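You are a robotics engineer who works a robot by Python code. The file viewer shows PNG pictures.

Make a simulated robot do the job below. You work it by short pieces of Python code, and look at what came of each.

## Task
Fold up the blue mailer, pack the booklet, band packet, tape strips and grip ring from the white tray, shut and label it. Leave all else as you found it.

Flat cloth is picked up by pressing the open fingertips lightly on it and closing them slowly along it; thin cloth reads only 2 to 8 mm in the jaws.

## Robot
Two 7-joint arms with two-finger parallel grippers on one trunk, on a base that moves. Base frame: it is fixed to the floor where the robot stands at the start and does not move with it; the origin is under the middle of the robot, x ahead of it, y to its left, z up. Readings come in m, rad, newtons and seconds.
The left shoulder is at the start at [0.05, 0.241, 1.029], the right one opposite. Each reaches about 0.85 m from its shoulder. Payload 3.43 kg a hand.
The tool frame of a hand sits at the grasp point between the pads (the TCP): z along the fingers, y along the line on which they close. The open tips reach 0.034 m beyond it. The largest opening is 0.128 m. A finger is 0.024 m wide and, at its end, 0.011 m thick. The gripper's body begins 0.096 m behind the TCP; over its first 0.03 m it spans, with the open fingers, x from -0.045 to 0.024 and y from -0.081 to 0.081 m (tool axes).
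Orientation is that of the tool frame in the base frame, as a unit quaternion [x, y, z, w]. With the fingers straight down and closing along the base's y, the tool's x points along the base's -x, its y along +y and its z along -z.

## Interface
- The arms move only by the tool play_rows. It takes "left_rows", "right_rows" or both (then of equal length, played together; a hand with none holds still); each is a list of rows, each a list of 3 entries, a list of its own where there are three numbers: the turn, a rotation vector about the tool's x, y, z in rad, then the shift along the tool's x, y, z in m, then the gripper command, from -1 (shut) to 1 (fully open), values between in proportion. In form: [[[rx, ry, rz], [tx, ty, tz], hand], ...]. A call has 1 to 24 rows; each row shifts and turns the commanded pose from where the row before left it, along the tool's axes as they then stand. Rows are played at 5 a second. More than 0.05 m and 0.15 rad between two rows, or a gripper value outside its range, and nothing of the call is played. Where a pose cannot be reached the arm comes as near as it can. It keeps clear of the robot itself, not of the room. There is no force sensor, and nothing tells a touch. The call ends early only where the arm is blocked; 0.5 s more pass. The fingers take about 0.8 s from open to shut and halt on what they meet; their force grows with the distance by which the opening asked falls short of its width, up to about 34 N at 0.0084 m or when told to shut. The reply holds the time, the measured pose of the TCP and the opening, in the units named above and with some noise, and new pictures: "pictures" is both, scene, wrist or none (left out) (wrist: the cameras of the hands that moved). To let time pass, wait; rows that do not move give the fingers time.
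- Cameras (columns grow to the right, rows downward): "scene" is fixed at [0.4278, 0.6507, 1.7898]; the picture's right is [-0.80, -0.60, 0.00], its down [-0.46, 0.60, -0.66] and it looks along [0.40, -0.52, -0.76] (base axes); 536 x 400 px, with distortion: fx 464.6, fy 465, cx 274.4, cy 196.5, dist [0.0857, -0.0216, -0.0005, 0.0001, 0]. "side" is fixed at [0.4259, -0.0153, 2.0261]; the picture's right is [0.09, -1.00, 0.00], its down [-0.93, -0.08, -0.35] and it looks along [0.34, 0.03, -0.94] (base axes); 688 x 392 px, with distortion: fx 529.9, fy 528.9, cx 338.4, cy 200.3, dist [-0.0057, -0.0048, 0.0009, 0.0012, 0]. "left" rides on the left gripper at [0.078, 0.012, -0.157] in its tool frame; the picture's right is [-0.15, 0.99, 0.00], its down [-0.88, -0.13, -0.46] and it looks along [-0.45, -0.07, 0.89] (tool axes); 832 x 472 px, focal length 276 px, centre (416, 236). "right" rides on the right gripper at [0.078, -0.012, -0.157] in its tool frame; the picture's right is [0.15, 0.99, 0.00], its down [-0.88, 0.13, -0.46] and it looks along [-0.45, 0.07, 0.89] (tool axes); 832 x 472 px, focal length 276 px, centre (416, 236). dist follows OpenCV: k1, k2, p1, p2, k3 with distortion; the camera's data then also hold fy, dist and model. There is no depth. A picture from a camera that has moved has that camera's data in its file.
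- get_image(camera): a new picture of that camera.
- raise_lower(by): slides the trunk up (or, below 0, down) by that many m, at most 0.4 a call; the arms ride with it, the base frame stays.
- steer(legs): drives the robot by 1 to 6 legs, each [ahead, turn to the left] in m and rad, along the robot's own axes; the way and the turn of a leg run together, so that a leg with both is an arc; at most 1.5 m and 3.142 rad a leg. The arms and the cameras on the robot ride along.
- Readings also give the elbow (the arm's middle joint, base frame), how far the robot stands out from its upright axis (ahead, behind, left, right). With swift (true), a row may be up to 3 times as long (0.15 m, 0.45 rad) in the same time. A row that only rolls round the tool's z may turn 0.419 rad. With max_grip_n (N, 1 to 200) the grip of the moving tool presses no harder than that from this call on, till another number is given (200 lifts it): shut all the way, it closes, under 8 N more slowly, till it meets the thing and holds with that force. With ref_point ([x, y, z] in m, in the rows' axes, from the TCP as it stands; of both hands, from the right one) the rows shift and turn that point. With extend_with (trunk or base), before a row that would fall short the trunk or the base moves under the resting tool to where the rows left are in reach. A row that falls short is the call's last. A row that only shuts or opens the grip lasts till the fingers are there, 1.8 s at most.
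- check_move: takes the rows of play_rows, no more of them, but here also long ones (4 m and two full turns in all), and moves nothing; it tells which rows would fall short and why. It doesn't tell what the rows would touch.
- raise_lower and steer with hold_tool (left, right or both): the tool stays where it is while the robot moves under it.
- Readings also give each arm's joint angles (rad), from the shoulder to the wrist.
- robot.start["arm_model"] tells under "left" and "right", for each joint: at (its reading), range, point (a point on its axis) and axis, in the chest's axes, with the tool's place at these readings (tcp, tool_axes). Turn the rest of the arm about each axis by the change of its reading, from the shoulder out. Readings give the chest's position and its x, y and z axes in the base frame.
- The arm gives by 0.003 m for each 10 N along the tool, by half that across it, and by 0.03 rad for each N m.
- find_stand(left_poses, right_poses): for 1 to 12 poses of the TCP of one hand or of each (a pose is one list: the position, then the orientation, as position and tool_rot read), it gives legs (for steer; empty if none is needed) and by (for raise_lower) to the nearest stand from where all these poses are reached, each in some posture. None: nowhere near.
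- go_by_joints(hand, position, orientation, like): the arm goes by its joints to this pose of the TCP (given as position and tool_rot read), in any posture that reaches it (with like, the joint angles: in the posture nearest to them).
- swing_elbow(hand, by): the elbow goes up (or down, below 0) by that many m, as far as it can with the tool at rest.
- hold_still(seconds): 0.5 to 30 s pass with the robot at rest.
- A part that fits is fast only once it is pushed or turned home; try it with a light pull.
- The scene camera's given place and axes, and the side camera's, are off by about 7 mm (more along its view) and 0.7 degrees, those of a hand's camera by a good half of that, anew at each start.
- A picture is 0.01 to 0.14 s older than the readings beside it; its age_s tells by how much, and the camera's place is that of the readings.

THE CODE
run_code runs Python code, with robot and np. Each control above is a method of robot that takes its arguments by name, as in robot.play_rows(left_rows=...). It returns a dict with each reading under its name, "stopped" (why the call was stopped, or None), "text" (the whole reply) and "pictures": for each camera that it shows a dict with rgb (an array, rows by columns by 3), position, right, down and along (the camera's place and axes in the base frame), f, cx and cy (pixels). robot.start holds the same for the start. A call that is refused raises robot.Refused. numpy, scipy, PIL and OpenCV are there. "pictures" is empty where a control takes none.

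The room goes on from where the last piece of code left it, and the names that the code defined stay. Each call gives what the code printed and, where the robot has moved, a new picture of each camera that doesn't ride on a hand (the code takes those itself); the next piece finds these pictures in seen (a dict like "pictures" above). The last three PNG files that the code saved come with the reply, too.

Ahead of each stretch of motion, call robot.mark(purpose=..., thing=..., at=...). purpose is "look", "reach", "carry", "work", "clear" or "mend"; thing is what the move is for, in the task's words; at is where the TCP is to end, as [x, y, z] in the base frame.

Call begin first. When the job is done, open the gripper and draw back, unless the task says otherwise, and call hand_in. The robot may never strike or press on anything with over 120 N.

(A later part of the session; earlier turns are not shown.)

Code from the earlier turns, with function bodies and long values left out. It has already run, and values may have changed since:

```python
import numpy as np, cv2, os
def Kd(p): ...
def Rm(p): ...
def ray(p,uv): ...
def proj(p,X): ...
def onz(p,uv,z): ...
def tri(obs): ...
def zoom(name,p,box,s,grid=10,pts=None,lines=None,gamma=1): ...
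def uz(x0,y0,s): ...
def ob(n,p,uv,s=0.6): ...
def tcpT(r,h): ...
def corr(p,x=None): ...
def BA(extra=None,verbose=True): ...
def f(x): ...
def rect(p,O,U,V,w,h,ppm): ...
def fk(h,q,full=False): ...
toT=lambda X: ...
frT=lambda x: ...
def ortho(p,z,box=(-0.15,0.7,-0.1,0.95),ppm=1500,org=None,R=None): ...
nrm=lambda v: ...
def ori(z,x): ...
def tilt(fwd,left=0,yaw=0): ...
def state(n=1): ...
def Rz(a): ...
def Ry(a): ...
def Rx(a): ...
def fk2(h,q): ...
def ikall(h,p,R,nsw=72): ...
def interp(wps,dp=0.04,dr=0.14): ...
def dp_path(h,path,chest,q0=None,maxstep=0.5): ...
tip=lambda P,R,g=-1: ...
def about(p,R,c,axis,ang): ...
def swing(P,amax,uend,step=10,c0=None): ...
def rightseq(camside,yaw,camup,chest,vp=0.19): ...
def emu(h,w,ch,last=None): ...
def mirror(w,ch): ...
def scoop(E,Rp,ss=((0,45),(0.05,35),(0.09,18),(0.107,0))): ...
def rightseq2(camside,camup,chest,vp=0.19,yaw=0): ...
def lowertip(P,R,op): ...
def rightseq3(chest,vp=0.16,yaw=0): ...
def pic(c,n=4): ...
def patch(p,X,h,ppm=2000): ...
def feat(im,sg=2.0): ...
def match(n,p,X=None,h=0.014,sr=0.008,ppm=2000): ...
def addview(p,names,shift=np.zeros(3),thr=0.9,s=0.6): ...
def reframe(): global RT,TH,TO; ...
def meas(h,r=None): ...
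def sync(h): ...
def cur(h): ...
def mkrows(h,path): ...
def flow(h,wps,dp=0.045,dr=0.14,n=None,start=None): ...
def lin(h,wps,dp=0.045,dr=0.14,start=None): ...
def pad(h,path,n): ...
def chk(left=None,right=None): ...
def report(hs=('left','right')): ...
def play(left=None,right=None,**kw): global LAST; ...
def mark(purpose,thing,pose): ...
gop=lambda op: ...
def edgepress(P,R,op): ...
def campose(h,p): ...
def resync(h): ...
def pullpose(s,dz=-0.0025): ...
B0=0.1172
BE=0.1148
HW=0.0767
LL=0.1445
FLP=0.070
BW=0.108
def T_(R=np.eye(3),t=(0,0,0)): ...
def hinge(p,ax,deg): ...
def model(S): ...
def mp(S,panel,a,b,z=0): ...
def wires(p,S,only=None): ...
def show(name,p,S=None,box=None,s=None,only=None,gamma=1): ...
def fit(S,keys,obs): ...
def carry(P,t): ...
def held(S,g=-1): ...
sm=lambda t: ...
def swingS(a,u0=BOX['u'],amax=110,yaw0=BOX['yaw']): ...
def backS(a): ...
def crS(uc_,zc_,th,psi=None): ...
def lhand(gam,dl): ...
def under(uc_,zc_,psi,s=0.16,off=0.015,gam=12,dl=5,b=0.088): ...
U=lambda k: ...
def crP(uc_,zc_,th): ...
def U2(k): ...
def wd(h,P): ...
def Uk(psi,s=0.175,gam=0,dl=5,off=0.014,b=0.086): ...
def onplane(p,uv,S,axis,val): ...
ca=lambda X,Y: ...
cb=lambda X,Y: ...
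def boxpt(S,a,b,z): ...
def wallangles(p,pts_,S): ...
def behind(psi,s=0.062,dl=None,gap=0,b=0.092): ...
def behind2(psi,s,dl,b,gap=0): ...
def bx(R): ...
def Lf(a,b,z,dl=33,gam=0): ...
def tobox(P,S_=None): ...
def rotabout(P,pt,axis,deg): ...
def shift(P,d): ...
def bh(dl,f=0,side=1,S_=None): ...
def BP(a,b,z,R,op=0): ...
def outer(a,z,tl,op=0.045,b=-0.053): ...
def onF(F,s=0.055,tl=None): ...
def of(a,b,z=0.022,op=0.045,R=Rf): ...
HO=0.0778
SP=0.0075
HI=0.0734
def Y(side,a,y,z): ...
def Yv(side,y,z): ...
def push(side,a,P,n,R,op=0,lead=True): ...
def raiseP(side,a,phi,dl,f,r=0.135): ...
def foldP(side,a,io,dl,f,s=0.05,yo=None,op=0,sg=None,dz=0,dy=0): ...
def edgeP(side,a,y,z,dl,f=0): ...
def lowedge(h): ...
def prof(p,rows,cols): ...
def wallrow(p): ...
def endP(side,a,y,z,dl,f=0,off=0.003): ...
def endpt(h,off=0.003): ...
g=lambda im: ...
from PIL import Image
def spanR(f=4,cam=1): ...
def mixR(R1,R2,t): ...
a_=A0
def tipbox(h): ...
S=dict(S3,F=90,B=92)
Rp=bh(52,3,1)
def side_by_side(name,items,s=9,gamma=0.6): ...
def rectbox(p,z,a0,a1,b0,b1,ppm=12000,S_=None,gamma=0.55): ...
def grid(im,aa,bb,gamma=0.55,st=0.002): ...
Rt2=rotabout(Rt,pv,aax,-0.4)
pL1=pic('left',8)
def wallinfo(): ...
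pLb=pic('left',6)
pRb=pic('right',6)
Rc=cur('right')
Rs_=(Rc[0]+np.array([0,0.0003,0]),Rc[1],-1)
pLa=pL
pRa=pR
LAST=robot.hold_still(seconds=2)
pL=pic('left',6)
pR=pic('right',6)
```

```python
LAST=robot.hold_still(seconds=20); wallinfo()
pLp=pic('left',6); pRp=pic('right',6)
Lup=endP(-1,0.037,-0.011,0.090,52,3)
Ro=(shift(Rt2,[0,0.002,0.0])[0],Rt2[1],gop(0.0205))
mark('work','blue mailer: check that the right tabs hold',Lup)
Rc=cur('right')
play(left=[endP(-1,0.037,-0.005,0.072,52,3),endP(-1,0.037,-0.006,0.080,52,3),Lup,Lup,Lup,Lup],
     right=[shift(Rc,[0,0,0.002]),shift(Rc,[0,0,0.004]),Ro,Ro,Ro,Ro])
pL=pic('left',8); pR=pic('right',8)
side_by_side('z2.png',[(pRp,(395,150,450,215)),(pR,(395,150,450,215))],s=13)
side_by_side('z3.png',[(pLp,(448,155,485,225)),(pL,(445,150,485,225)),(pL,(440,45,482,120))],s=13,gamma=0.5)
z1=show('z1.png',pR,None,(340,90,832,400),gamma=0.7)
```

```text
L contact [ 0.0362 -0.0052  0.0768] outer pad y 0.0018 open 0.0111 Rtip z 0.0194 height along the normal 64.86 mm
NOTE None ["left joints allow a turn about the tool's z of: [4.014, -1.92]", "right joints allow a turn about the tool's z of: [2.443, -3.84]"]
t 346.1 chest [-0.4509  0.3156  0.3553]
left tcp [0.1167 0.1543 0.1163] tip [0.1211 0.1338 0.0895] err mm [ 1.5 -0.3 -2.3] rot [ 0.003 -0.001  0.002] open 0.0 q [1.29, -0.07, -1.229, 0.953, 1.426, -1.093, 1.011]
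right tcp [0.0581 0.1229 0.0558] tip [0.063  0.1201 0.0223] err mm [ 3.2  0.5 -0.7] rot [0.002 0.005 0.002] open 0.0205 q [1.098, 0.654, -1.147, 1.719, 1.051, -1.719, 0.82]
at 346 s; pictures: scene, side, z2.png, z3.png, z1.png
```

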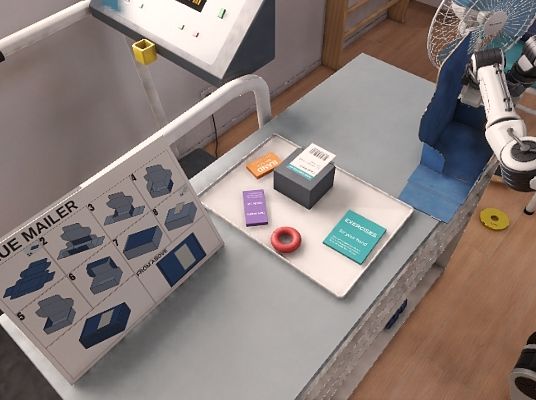

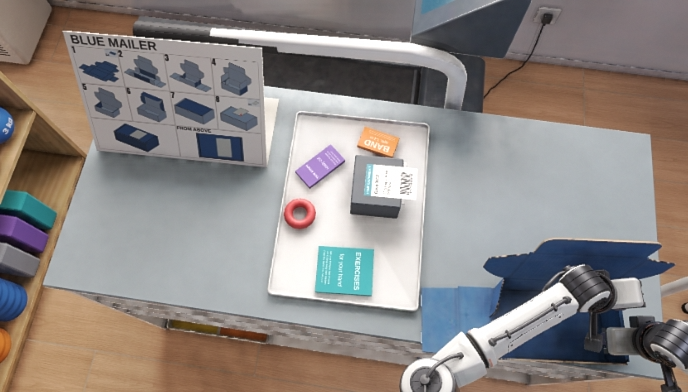

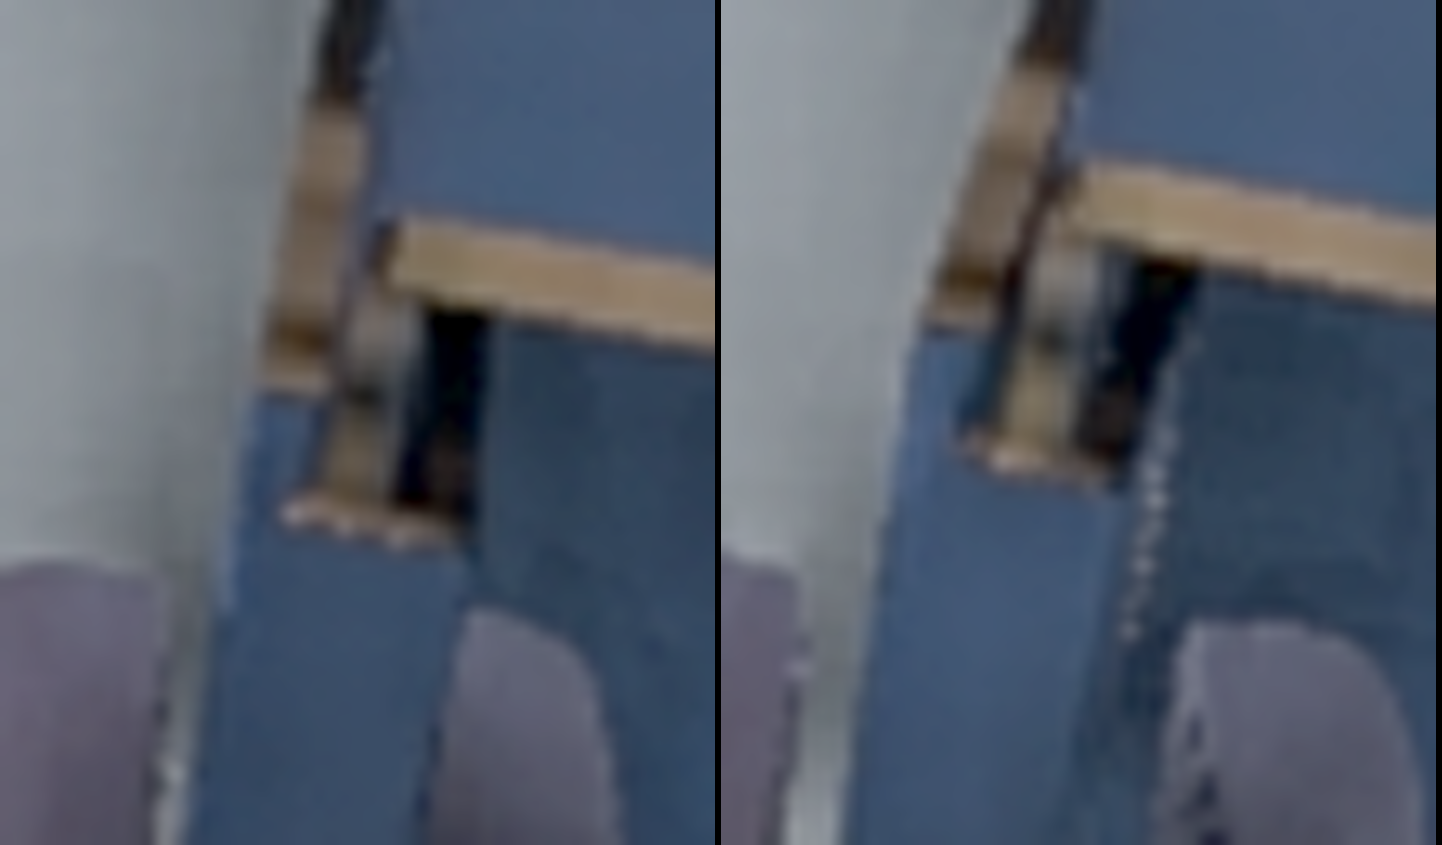

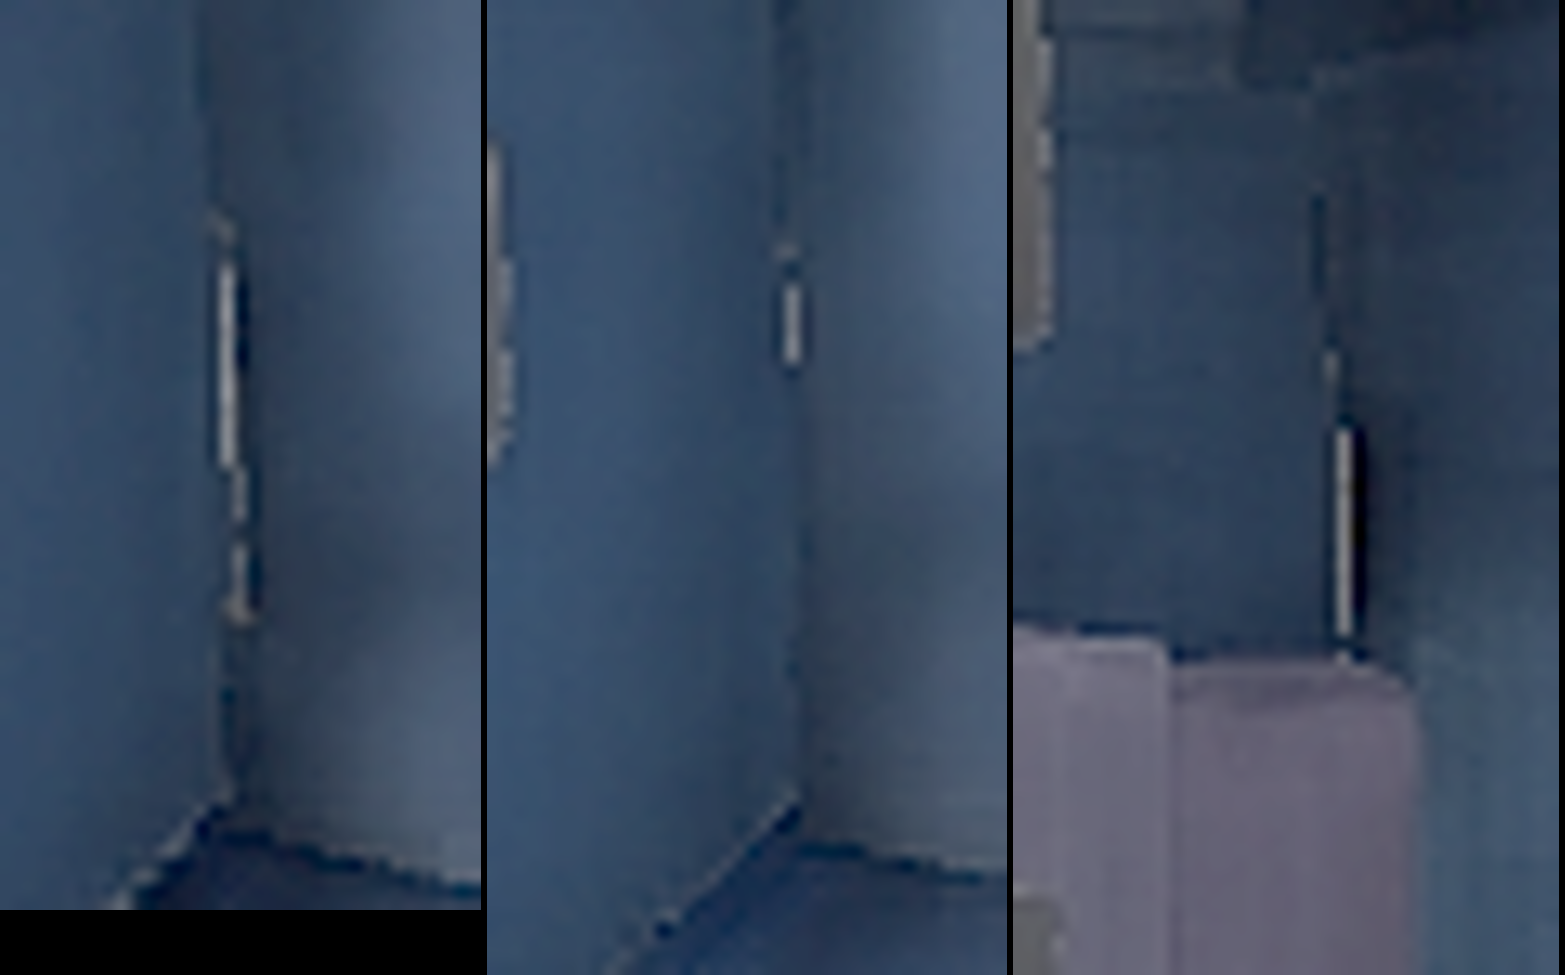

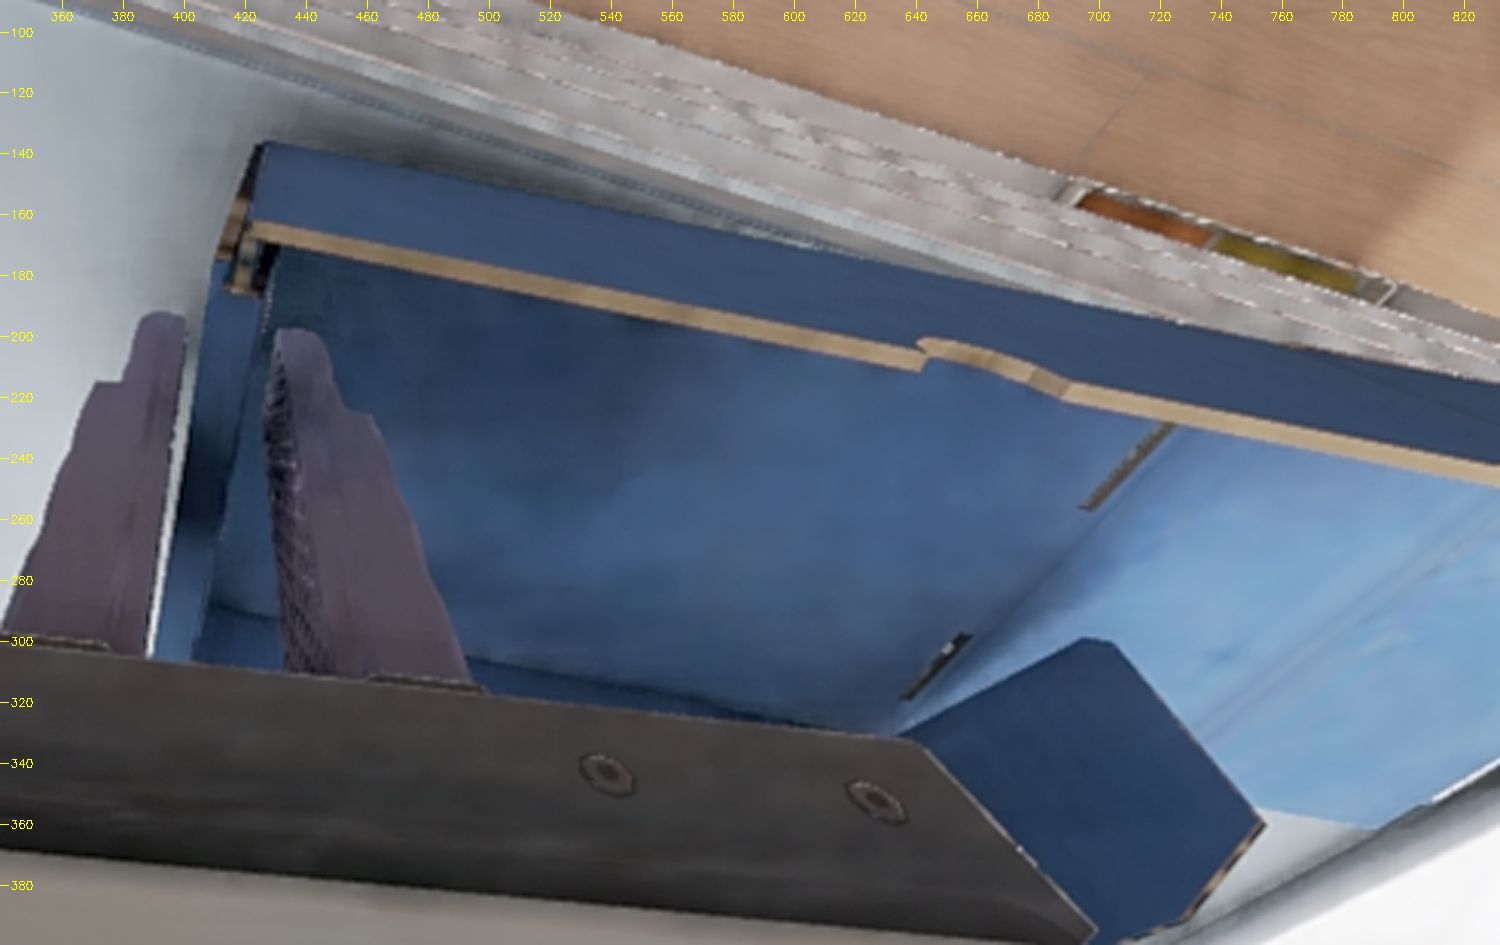

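```python
ps=pic('side',6); pc_=pic('scene',6)
print('outer top',onplane(pR,(411,175.5),S,2,0.079).round(4),'outer bottom',onplane(pR,(422.5,137),S,2,0.001).round(4),'inner top',onplane(pR,(421.5,190),S,2,0.080).round(4),'far outer',onplane(pR,(392,300),S,2,0.079).round(4))
for nm,uv in (('slotF end',(696,256.5)),('slotB start',(656,297.5)),('slotB end',(637,318.5))): print(nm,onplane(pR,uv,S,2,0.0024).round(4))
obs=[(pR,(697,299.5),'eBL',a_+0.0067,BE+0.0685),(pR,(754,361),'eBL',a_+0.059,BE+0.068),
     (pR,(423.5,166),'F',-a_-HW,-BE),(pR,(696,256.5),'base',-0.0245,0.112),(pR,(656,297.5),'base',0.0245,0.112),(pR,(637,318.5),'base',0.0545,0.112),(pR,(424,137),'base',-0.075,-B0)]
S4=fit(S,['u','v','yaw','F','B','eBL'],obs)
z3=show('z3.png',ps,S4,(410,230,688,392),gamma=0.8)
z2=show('z2.png',pc_,S4,(380,60,536,240),gamma=0.8)
print(tipbox('right'))
```

```text
outer top [-0.0726 -0.1152  0.079 ] outer bottom [-0.0695 -0.1166  0.001 ] inner top [-0.0669 -0.1093  0.08  ] far outer [ 0.012  -0.1159  0.079 ]
slotF end [-0.0165  0.1134  0.0024]
slotB start [0.0316 0.1123 0.0024]
slotB end [0.0609 0.1129 0.0024]
{'u': 0.0762, 'v': 0.2407, 'yaw': 6.1441, 'F': 83.7103, 'B': 86.3882, 'eBL': 75.0779} res [3.3 2.4 1.7 0.3 0.4 1.1 2.7]
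[-0.0207 -0.1156  0.0223]
at 346 s; pictures: z3.png, z2.png
```

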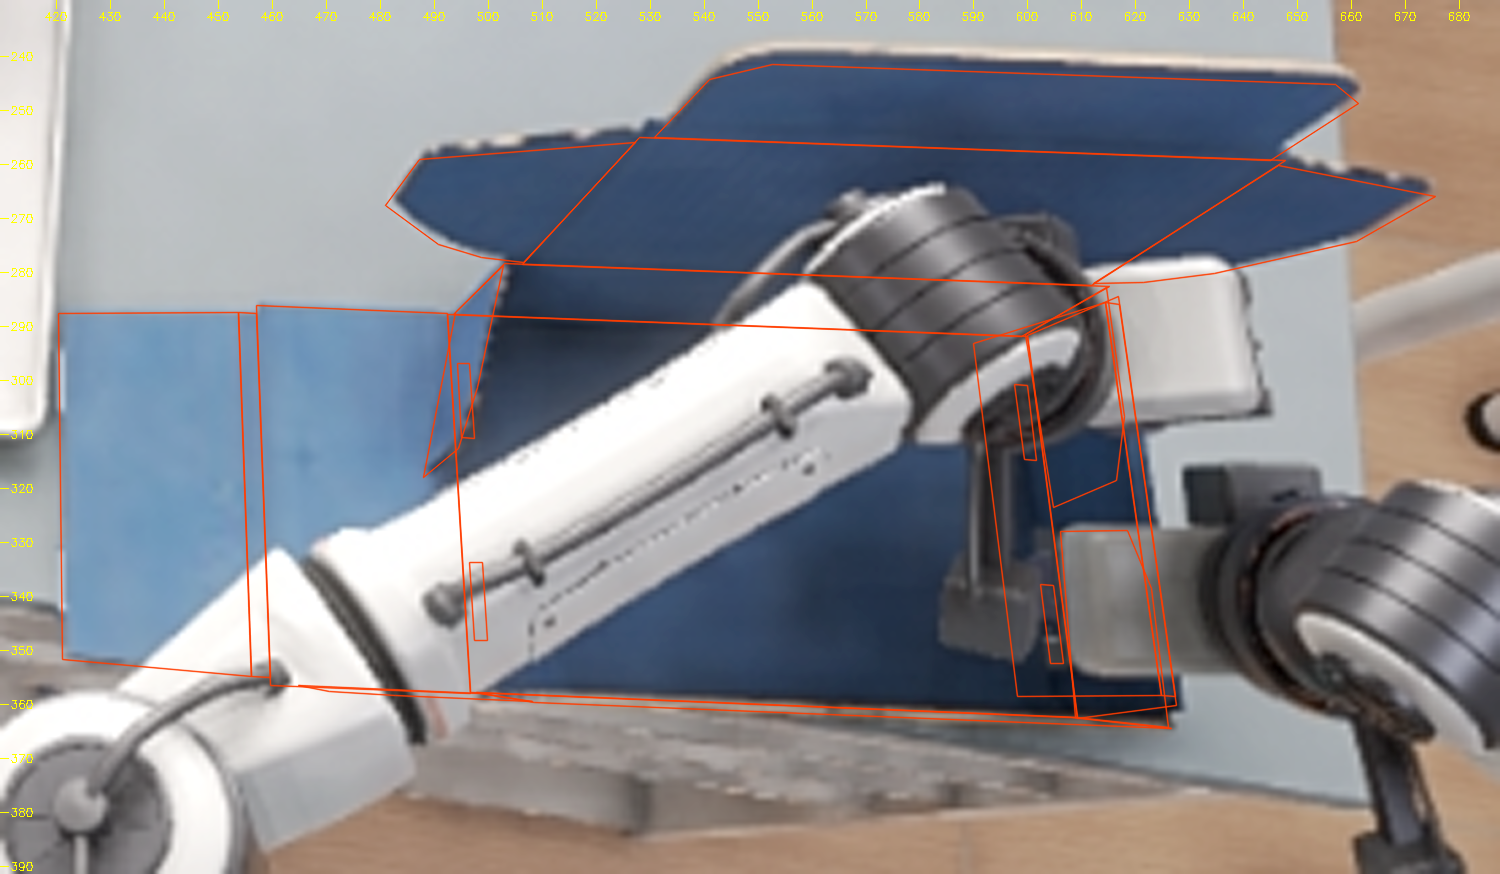

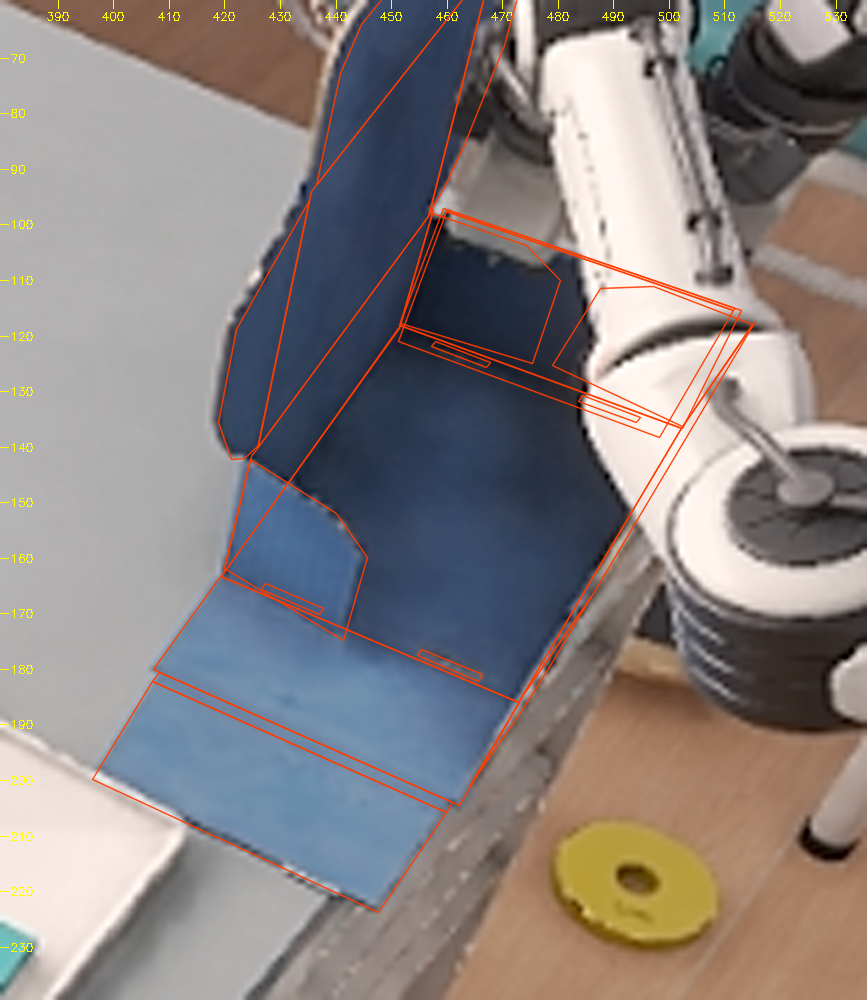

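```python
Sold=dict(S)
w0=BP(0.030,-0.06,0.104,Rp,0)
S=dict(S4,u=0.0703,v=0.2356,yaw=8.5,F=86,B=85.5,sR=90,iR=90)
Rfix=tip([0.0615,0.1185,0.0225],bh(90.3,8,-1),-1)
Rspan=spanR(4,1); OPE=0.083
def earP(af,b,z=0.0525,op=OPE): return BP(af+op/2+0.0055,b,z,Rspan,op)
w1=BP(-0.018,0.035,0.112,mixR(Rp,Rspan,0.4),0.03)
w2=BP(-0.042,0.145,0.106,mixR(Rp,Rspan,0.92),0.075)
w3=earP(-0.097,0.168,0.085)
w4=earP(-0.096,0.168,0.0525)
pl=flow('left',[w0,w1,w2,w3,w4])
Rc=cur('right')
pr=[Rc,Rc,Rc]+lin('right',[(Rfix[0],Rfix[1],gop(0.016))],dp=0.002,dr=0.035)+[Rfix]
print(len(pl),len(pr))
if chk(left=pl,right=pr):
    mark('reach','blue mailer: left ears',w4)
    play(left=pl,right=pr,max_grip_n=30)
pL=pic('left'); pR=pic('right'); ps=pic('side')
z1=show('z1.png',pL,S,(150,0,680,330),gamma=0.7,only=['base','F','B','eBL','eFL','oL'])
z2=show('z2.png',pR,S,(340,90,832,400),gamma=0.7,only=['base','F','B','eBL','eFL','oL','oR'])
z3=show('z3.png',ps,S,(410,230,688,392),gamma=0.8)
```

```text
14 7
check(14 rows): every row is in reach
NOTE None ["left joints allow a turn about the tool's z of: [2.793, -3.316]", "right joints allow a turn about the tool's z of: [2.443, -3.84]"]
t 349.7 chest [-0.4508  0.3152  0.3498]
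left tcp [-0.0057  0.3947  0.0843] tip [-0.0031  0.3951  0.0504] err mm [-0.3  0.6 -2.1] rot [ 0.002 -0.008 -0.004] open 0.0863 q [1.428, 0.435, -1.501, 1.766, 1.372, -1.597, -0.126]
right tcp [0.0579 0.1192 0.0559] tip [0.0625 0.1199 0.0222] err mm [ 1.1  1.3 -0.3] rot [0.003 0.002 0.002] open 0.0087 q [1.07, 0.71, -1.093, 1.726, 1.121, -1.655, 0.75]
at 350 s; pictures: scene, side, z1.png, z2.png, z3.png
```

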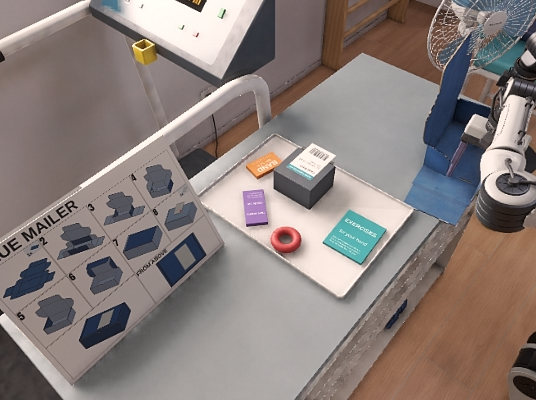

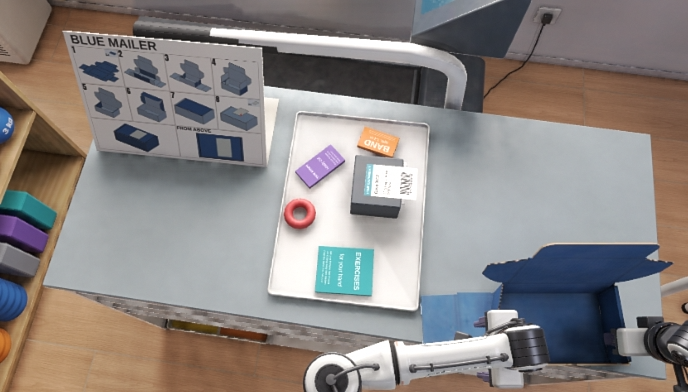

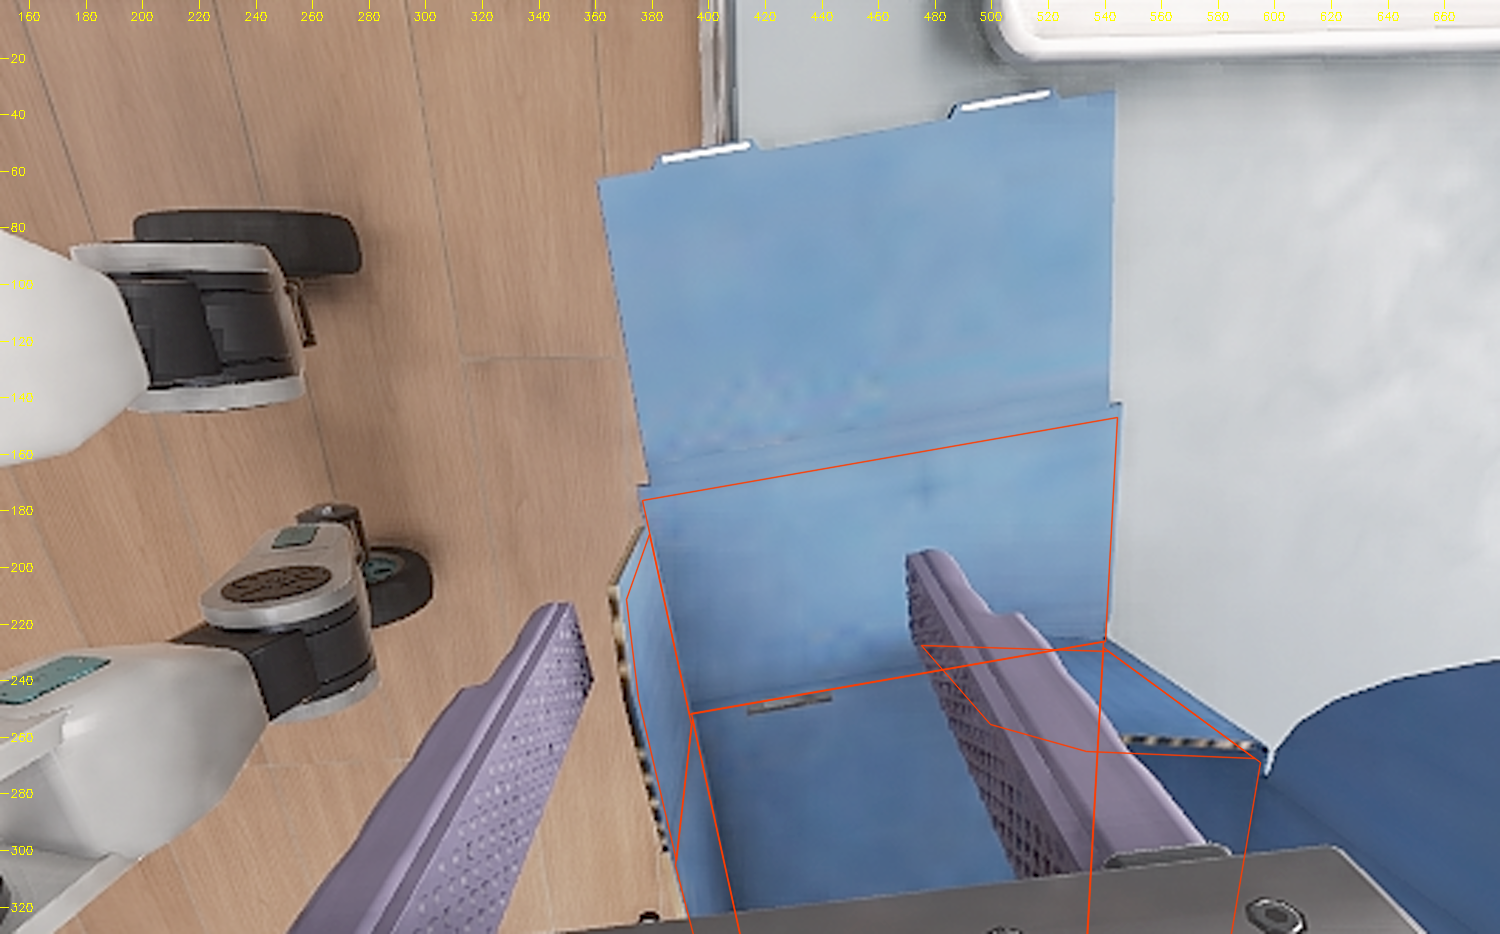

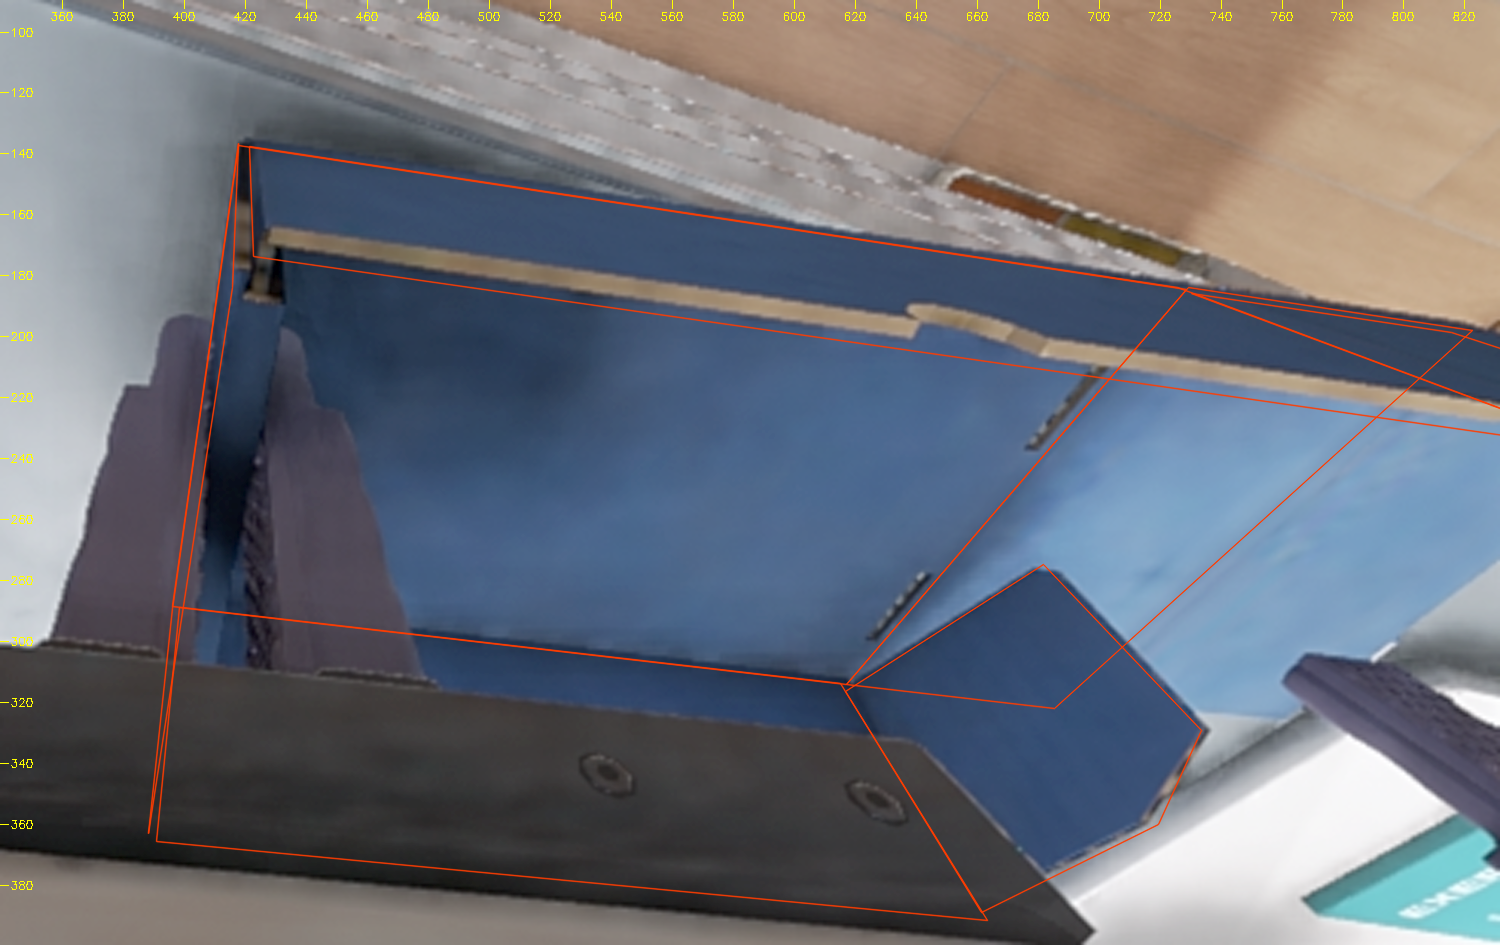

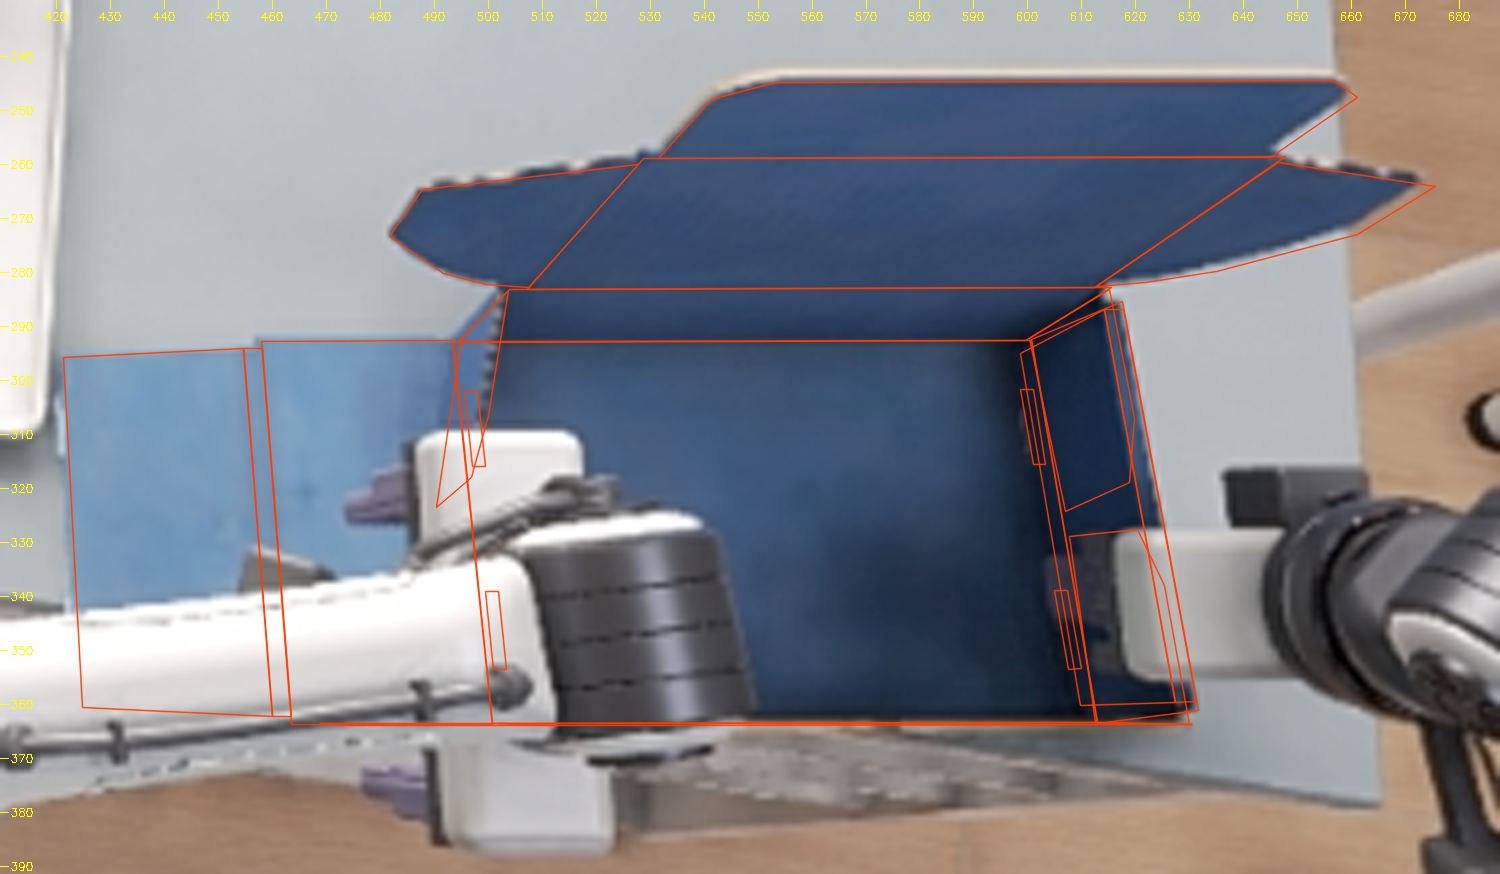

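```python
S=dict(S,v=0.2376,F=85)
wps=[earP(-0.076,0.167),earP(-0.059,0.159),earP(-0.050,0.145),earP(-0.047,0.126),earP(-0.0468,0.105),earP(-0.0468,0.0895)]
pl=flow('left',wps,dp=0.011)
if chk(left=pl):
    mark('work','blue mailer: fold both left ears in',wps[-1])
    play(left=pl)
pL=pic('left'); pR=pic('right'); ps=pic('side')
St=dict(S,eFL=146,eBL=146)
z1=show('z1.png',pL,St,(200,0,680,330),gamma=0.7,only=['base','F','B','eBL','eFL','oL'])
z2=show('z2.png',pR,St,(500,130,832,400),gamma=0.7,only=['base','F','B','eBL','eFL','oL','oR'])
```

```text
check(11 rows): every row is in reach
NOTE None ["left joints allow a turn about the tool's z of: [2.618, -3.316]"]
t 352.3 chest [-0.45    0.3143  0.3568]
left tcp [0.0551 0.3264 0.0873] tip [0.0573 0.327  0.0534] err mm [0.2 0.6 0.9] rot [0.008 0.003 0.002] open 0.0829 q [1.438, 0.147, -1.497, 1.335, 1.361, -1.581, -0.262]
at 352 s; pictures: scene, side, z1.png, z2.png
```

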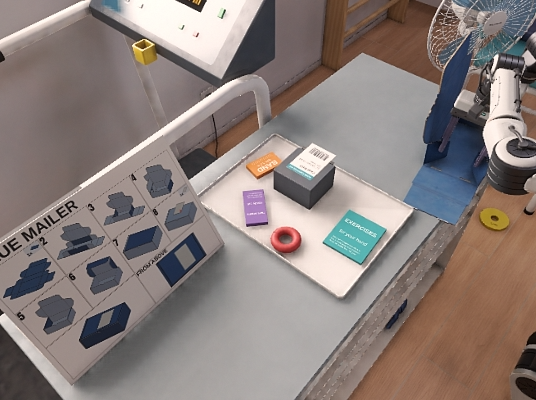

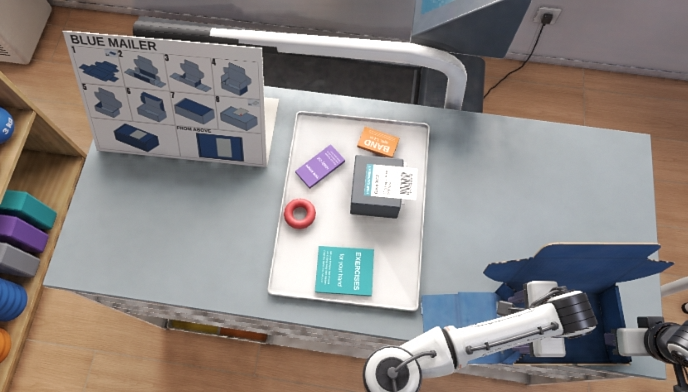

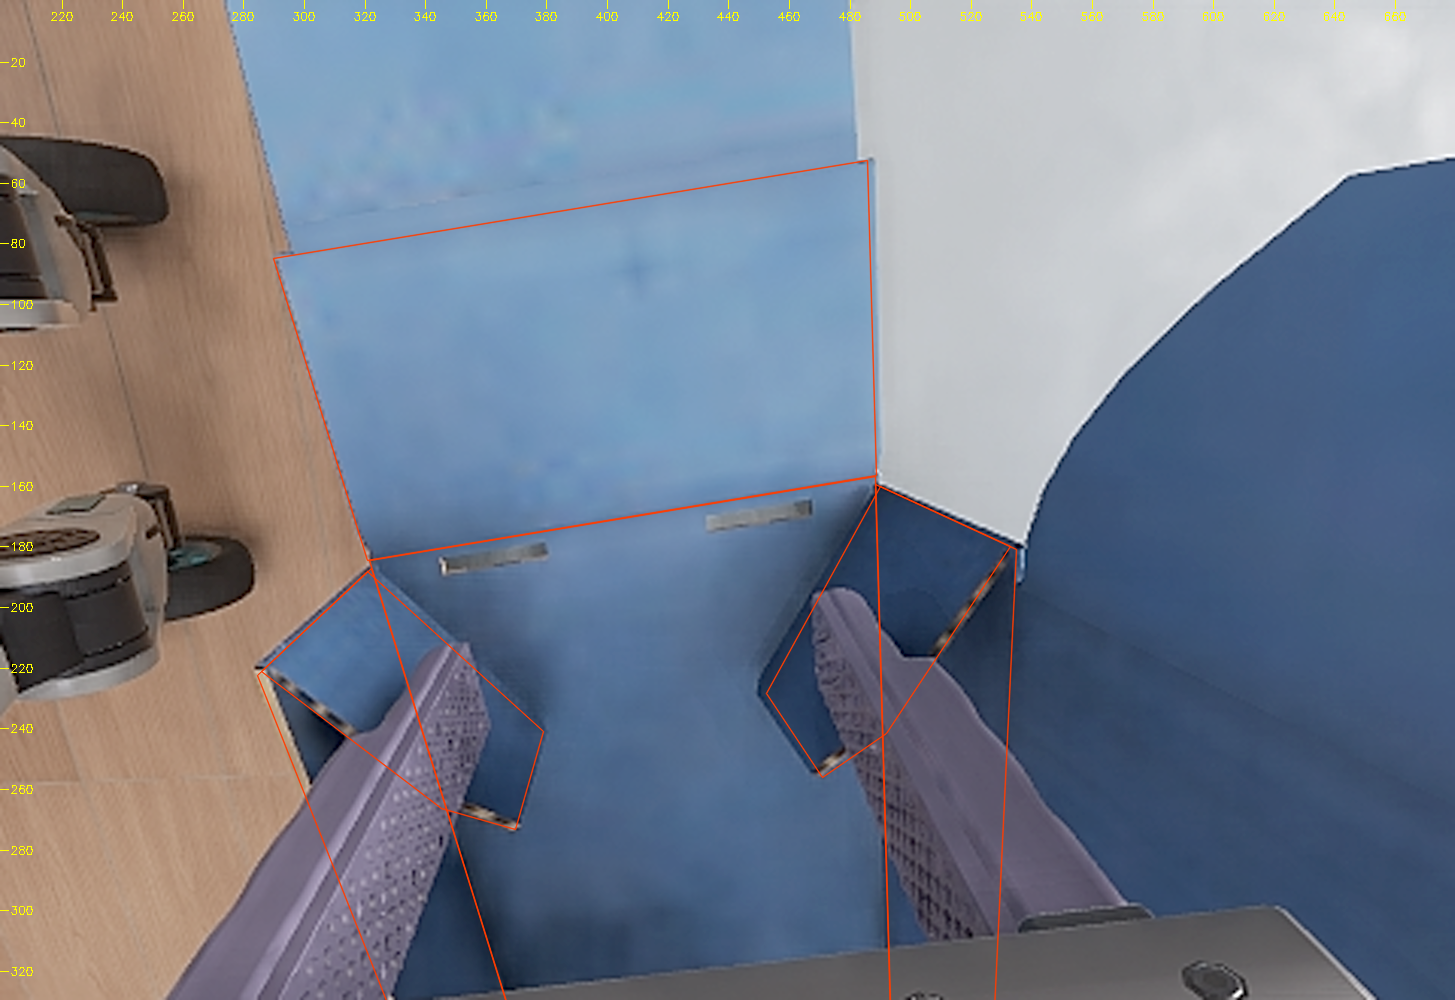

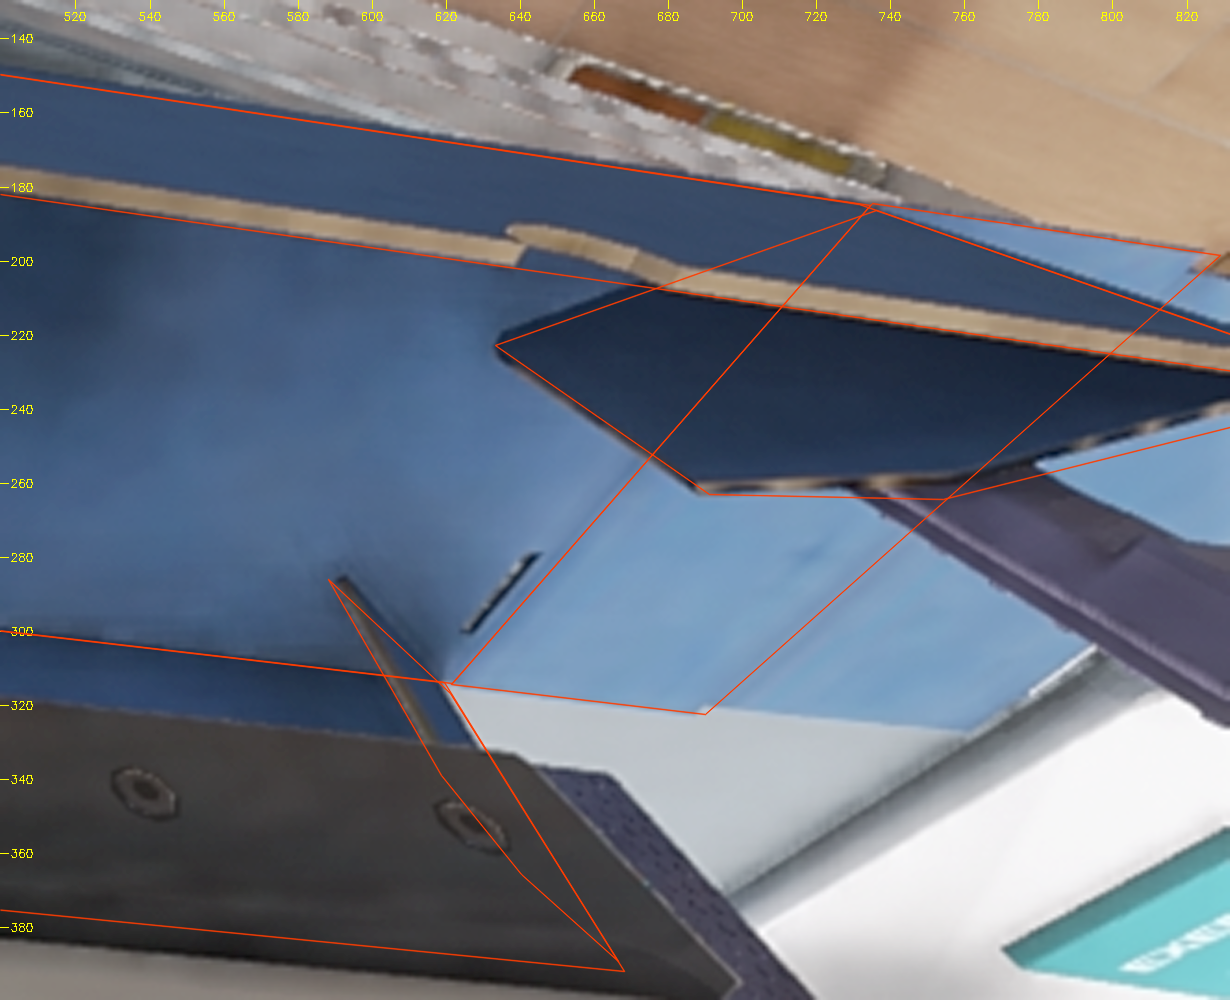

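```python
LAST=robot.hold_still(seconds=22)
def ispose(x): return isinstance(x,tuple) and len(x)==3 and isinstance(x[0],np.ndarray) and isinstance(x[1],np.ndarray) and x[1].shape==(3,3)
for k,v_ in list(globals().items()):
    if isinstance(v_,list) and len(v_)>2 and all(ispose(x) for x in v_):
        t0=v_[0][0]+0.034*v_[0][1][:,2]; t1=v_[-1][0]+0.034*v_[-1][1][:,2]
        print(k,len(v_),t0.round(3),t1.round(3),round(v_[0][2],2),round(v_[-1][2],2))
print(HI,HO,SP,HW,LL,FLP,BW)
import linecache
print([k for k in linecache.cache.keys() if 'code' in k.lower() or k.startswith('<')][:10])
```

```text
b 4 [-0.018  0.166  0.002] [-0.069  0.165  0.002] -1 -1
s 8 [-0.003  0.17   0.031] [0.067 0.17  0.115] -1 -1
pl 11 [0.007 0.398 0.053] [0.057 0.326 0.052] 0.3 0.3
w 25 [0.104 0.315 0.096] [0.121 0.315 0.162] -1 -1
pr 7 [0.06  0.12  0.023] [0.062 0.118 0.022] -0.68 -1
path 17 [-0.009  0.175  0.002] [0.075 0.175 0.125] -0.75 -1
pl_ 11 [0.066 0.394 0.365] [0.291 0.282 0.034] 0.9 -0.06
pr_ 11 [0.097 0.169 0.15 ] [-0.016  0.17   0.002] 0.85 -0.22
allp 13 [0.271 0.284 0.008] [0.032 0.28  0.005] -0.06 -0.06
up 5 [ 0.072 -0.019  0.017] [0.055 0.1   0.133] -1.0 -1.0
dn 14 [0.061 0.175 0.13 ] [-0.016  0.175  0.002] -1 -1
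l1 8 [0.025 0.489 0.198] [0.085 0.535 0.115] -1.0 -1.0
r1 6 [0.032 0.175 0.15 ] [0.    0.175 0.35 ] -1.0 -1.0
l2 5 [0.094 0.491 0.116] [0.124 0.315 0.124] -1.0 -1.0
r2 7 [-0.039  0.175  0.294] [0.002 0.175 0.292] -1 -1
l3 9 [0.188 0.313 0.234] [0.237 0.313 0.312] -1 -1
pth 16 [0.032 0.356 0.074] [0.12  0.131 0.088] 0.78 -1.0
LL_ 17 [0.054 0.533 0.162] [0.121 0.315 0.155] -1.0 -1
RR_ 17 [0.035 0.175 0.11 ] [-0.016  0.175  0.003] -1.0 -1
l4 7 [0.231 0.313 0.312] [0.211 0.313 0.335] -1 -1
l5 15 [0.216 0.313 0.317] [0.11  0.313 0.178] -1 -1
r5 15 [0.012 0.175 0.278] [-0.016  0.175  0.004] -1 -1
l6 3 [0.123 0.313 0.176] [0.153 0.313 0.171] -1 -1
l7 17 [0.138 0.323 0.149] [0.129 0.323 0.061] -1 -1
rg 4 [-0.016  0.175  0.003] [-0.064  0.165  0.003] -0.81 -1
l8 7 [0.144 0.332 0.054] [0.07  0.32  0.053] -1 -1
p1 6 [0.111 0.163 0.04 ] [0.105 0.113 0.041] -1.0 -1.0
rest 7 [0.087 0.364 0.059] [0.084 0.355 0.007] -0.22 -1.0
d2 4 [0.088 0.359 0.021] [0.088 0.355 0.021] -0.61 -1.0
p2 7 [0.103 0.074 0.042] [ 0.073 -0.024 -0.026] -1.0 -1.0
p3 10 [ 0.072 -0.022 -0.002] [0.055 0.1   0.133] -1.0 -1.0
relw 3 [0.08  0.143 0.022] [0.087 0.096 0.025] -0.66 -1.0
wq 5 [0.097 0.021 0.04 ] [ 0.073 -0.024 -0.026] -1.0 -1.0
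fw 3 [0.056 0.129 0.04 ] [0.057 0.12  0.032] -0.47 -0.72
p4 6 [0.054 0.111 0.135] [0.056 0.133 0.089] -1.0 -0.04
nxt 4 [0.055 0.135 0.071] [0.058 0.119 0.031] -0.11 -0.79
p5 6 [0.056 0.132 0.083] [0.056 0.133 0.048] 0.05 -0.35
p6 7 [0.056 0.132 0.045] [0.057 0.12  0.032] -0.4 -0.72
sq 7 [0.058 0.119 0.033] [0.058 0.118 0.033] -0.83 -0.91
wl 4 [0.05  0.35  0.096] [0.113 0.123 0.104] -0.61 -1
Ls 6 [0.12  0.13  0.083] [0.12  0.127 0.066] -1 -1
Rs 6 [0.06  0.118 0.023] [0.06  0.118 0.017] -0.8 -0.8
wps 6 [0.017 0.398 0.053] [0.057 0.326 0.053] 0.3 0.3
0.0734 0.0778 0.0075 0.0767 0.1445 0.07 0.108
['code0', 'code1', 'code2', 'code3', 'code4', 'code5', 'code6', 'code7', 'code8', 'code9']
at 374 s; pictures: scene, side
```

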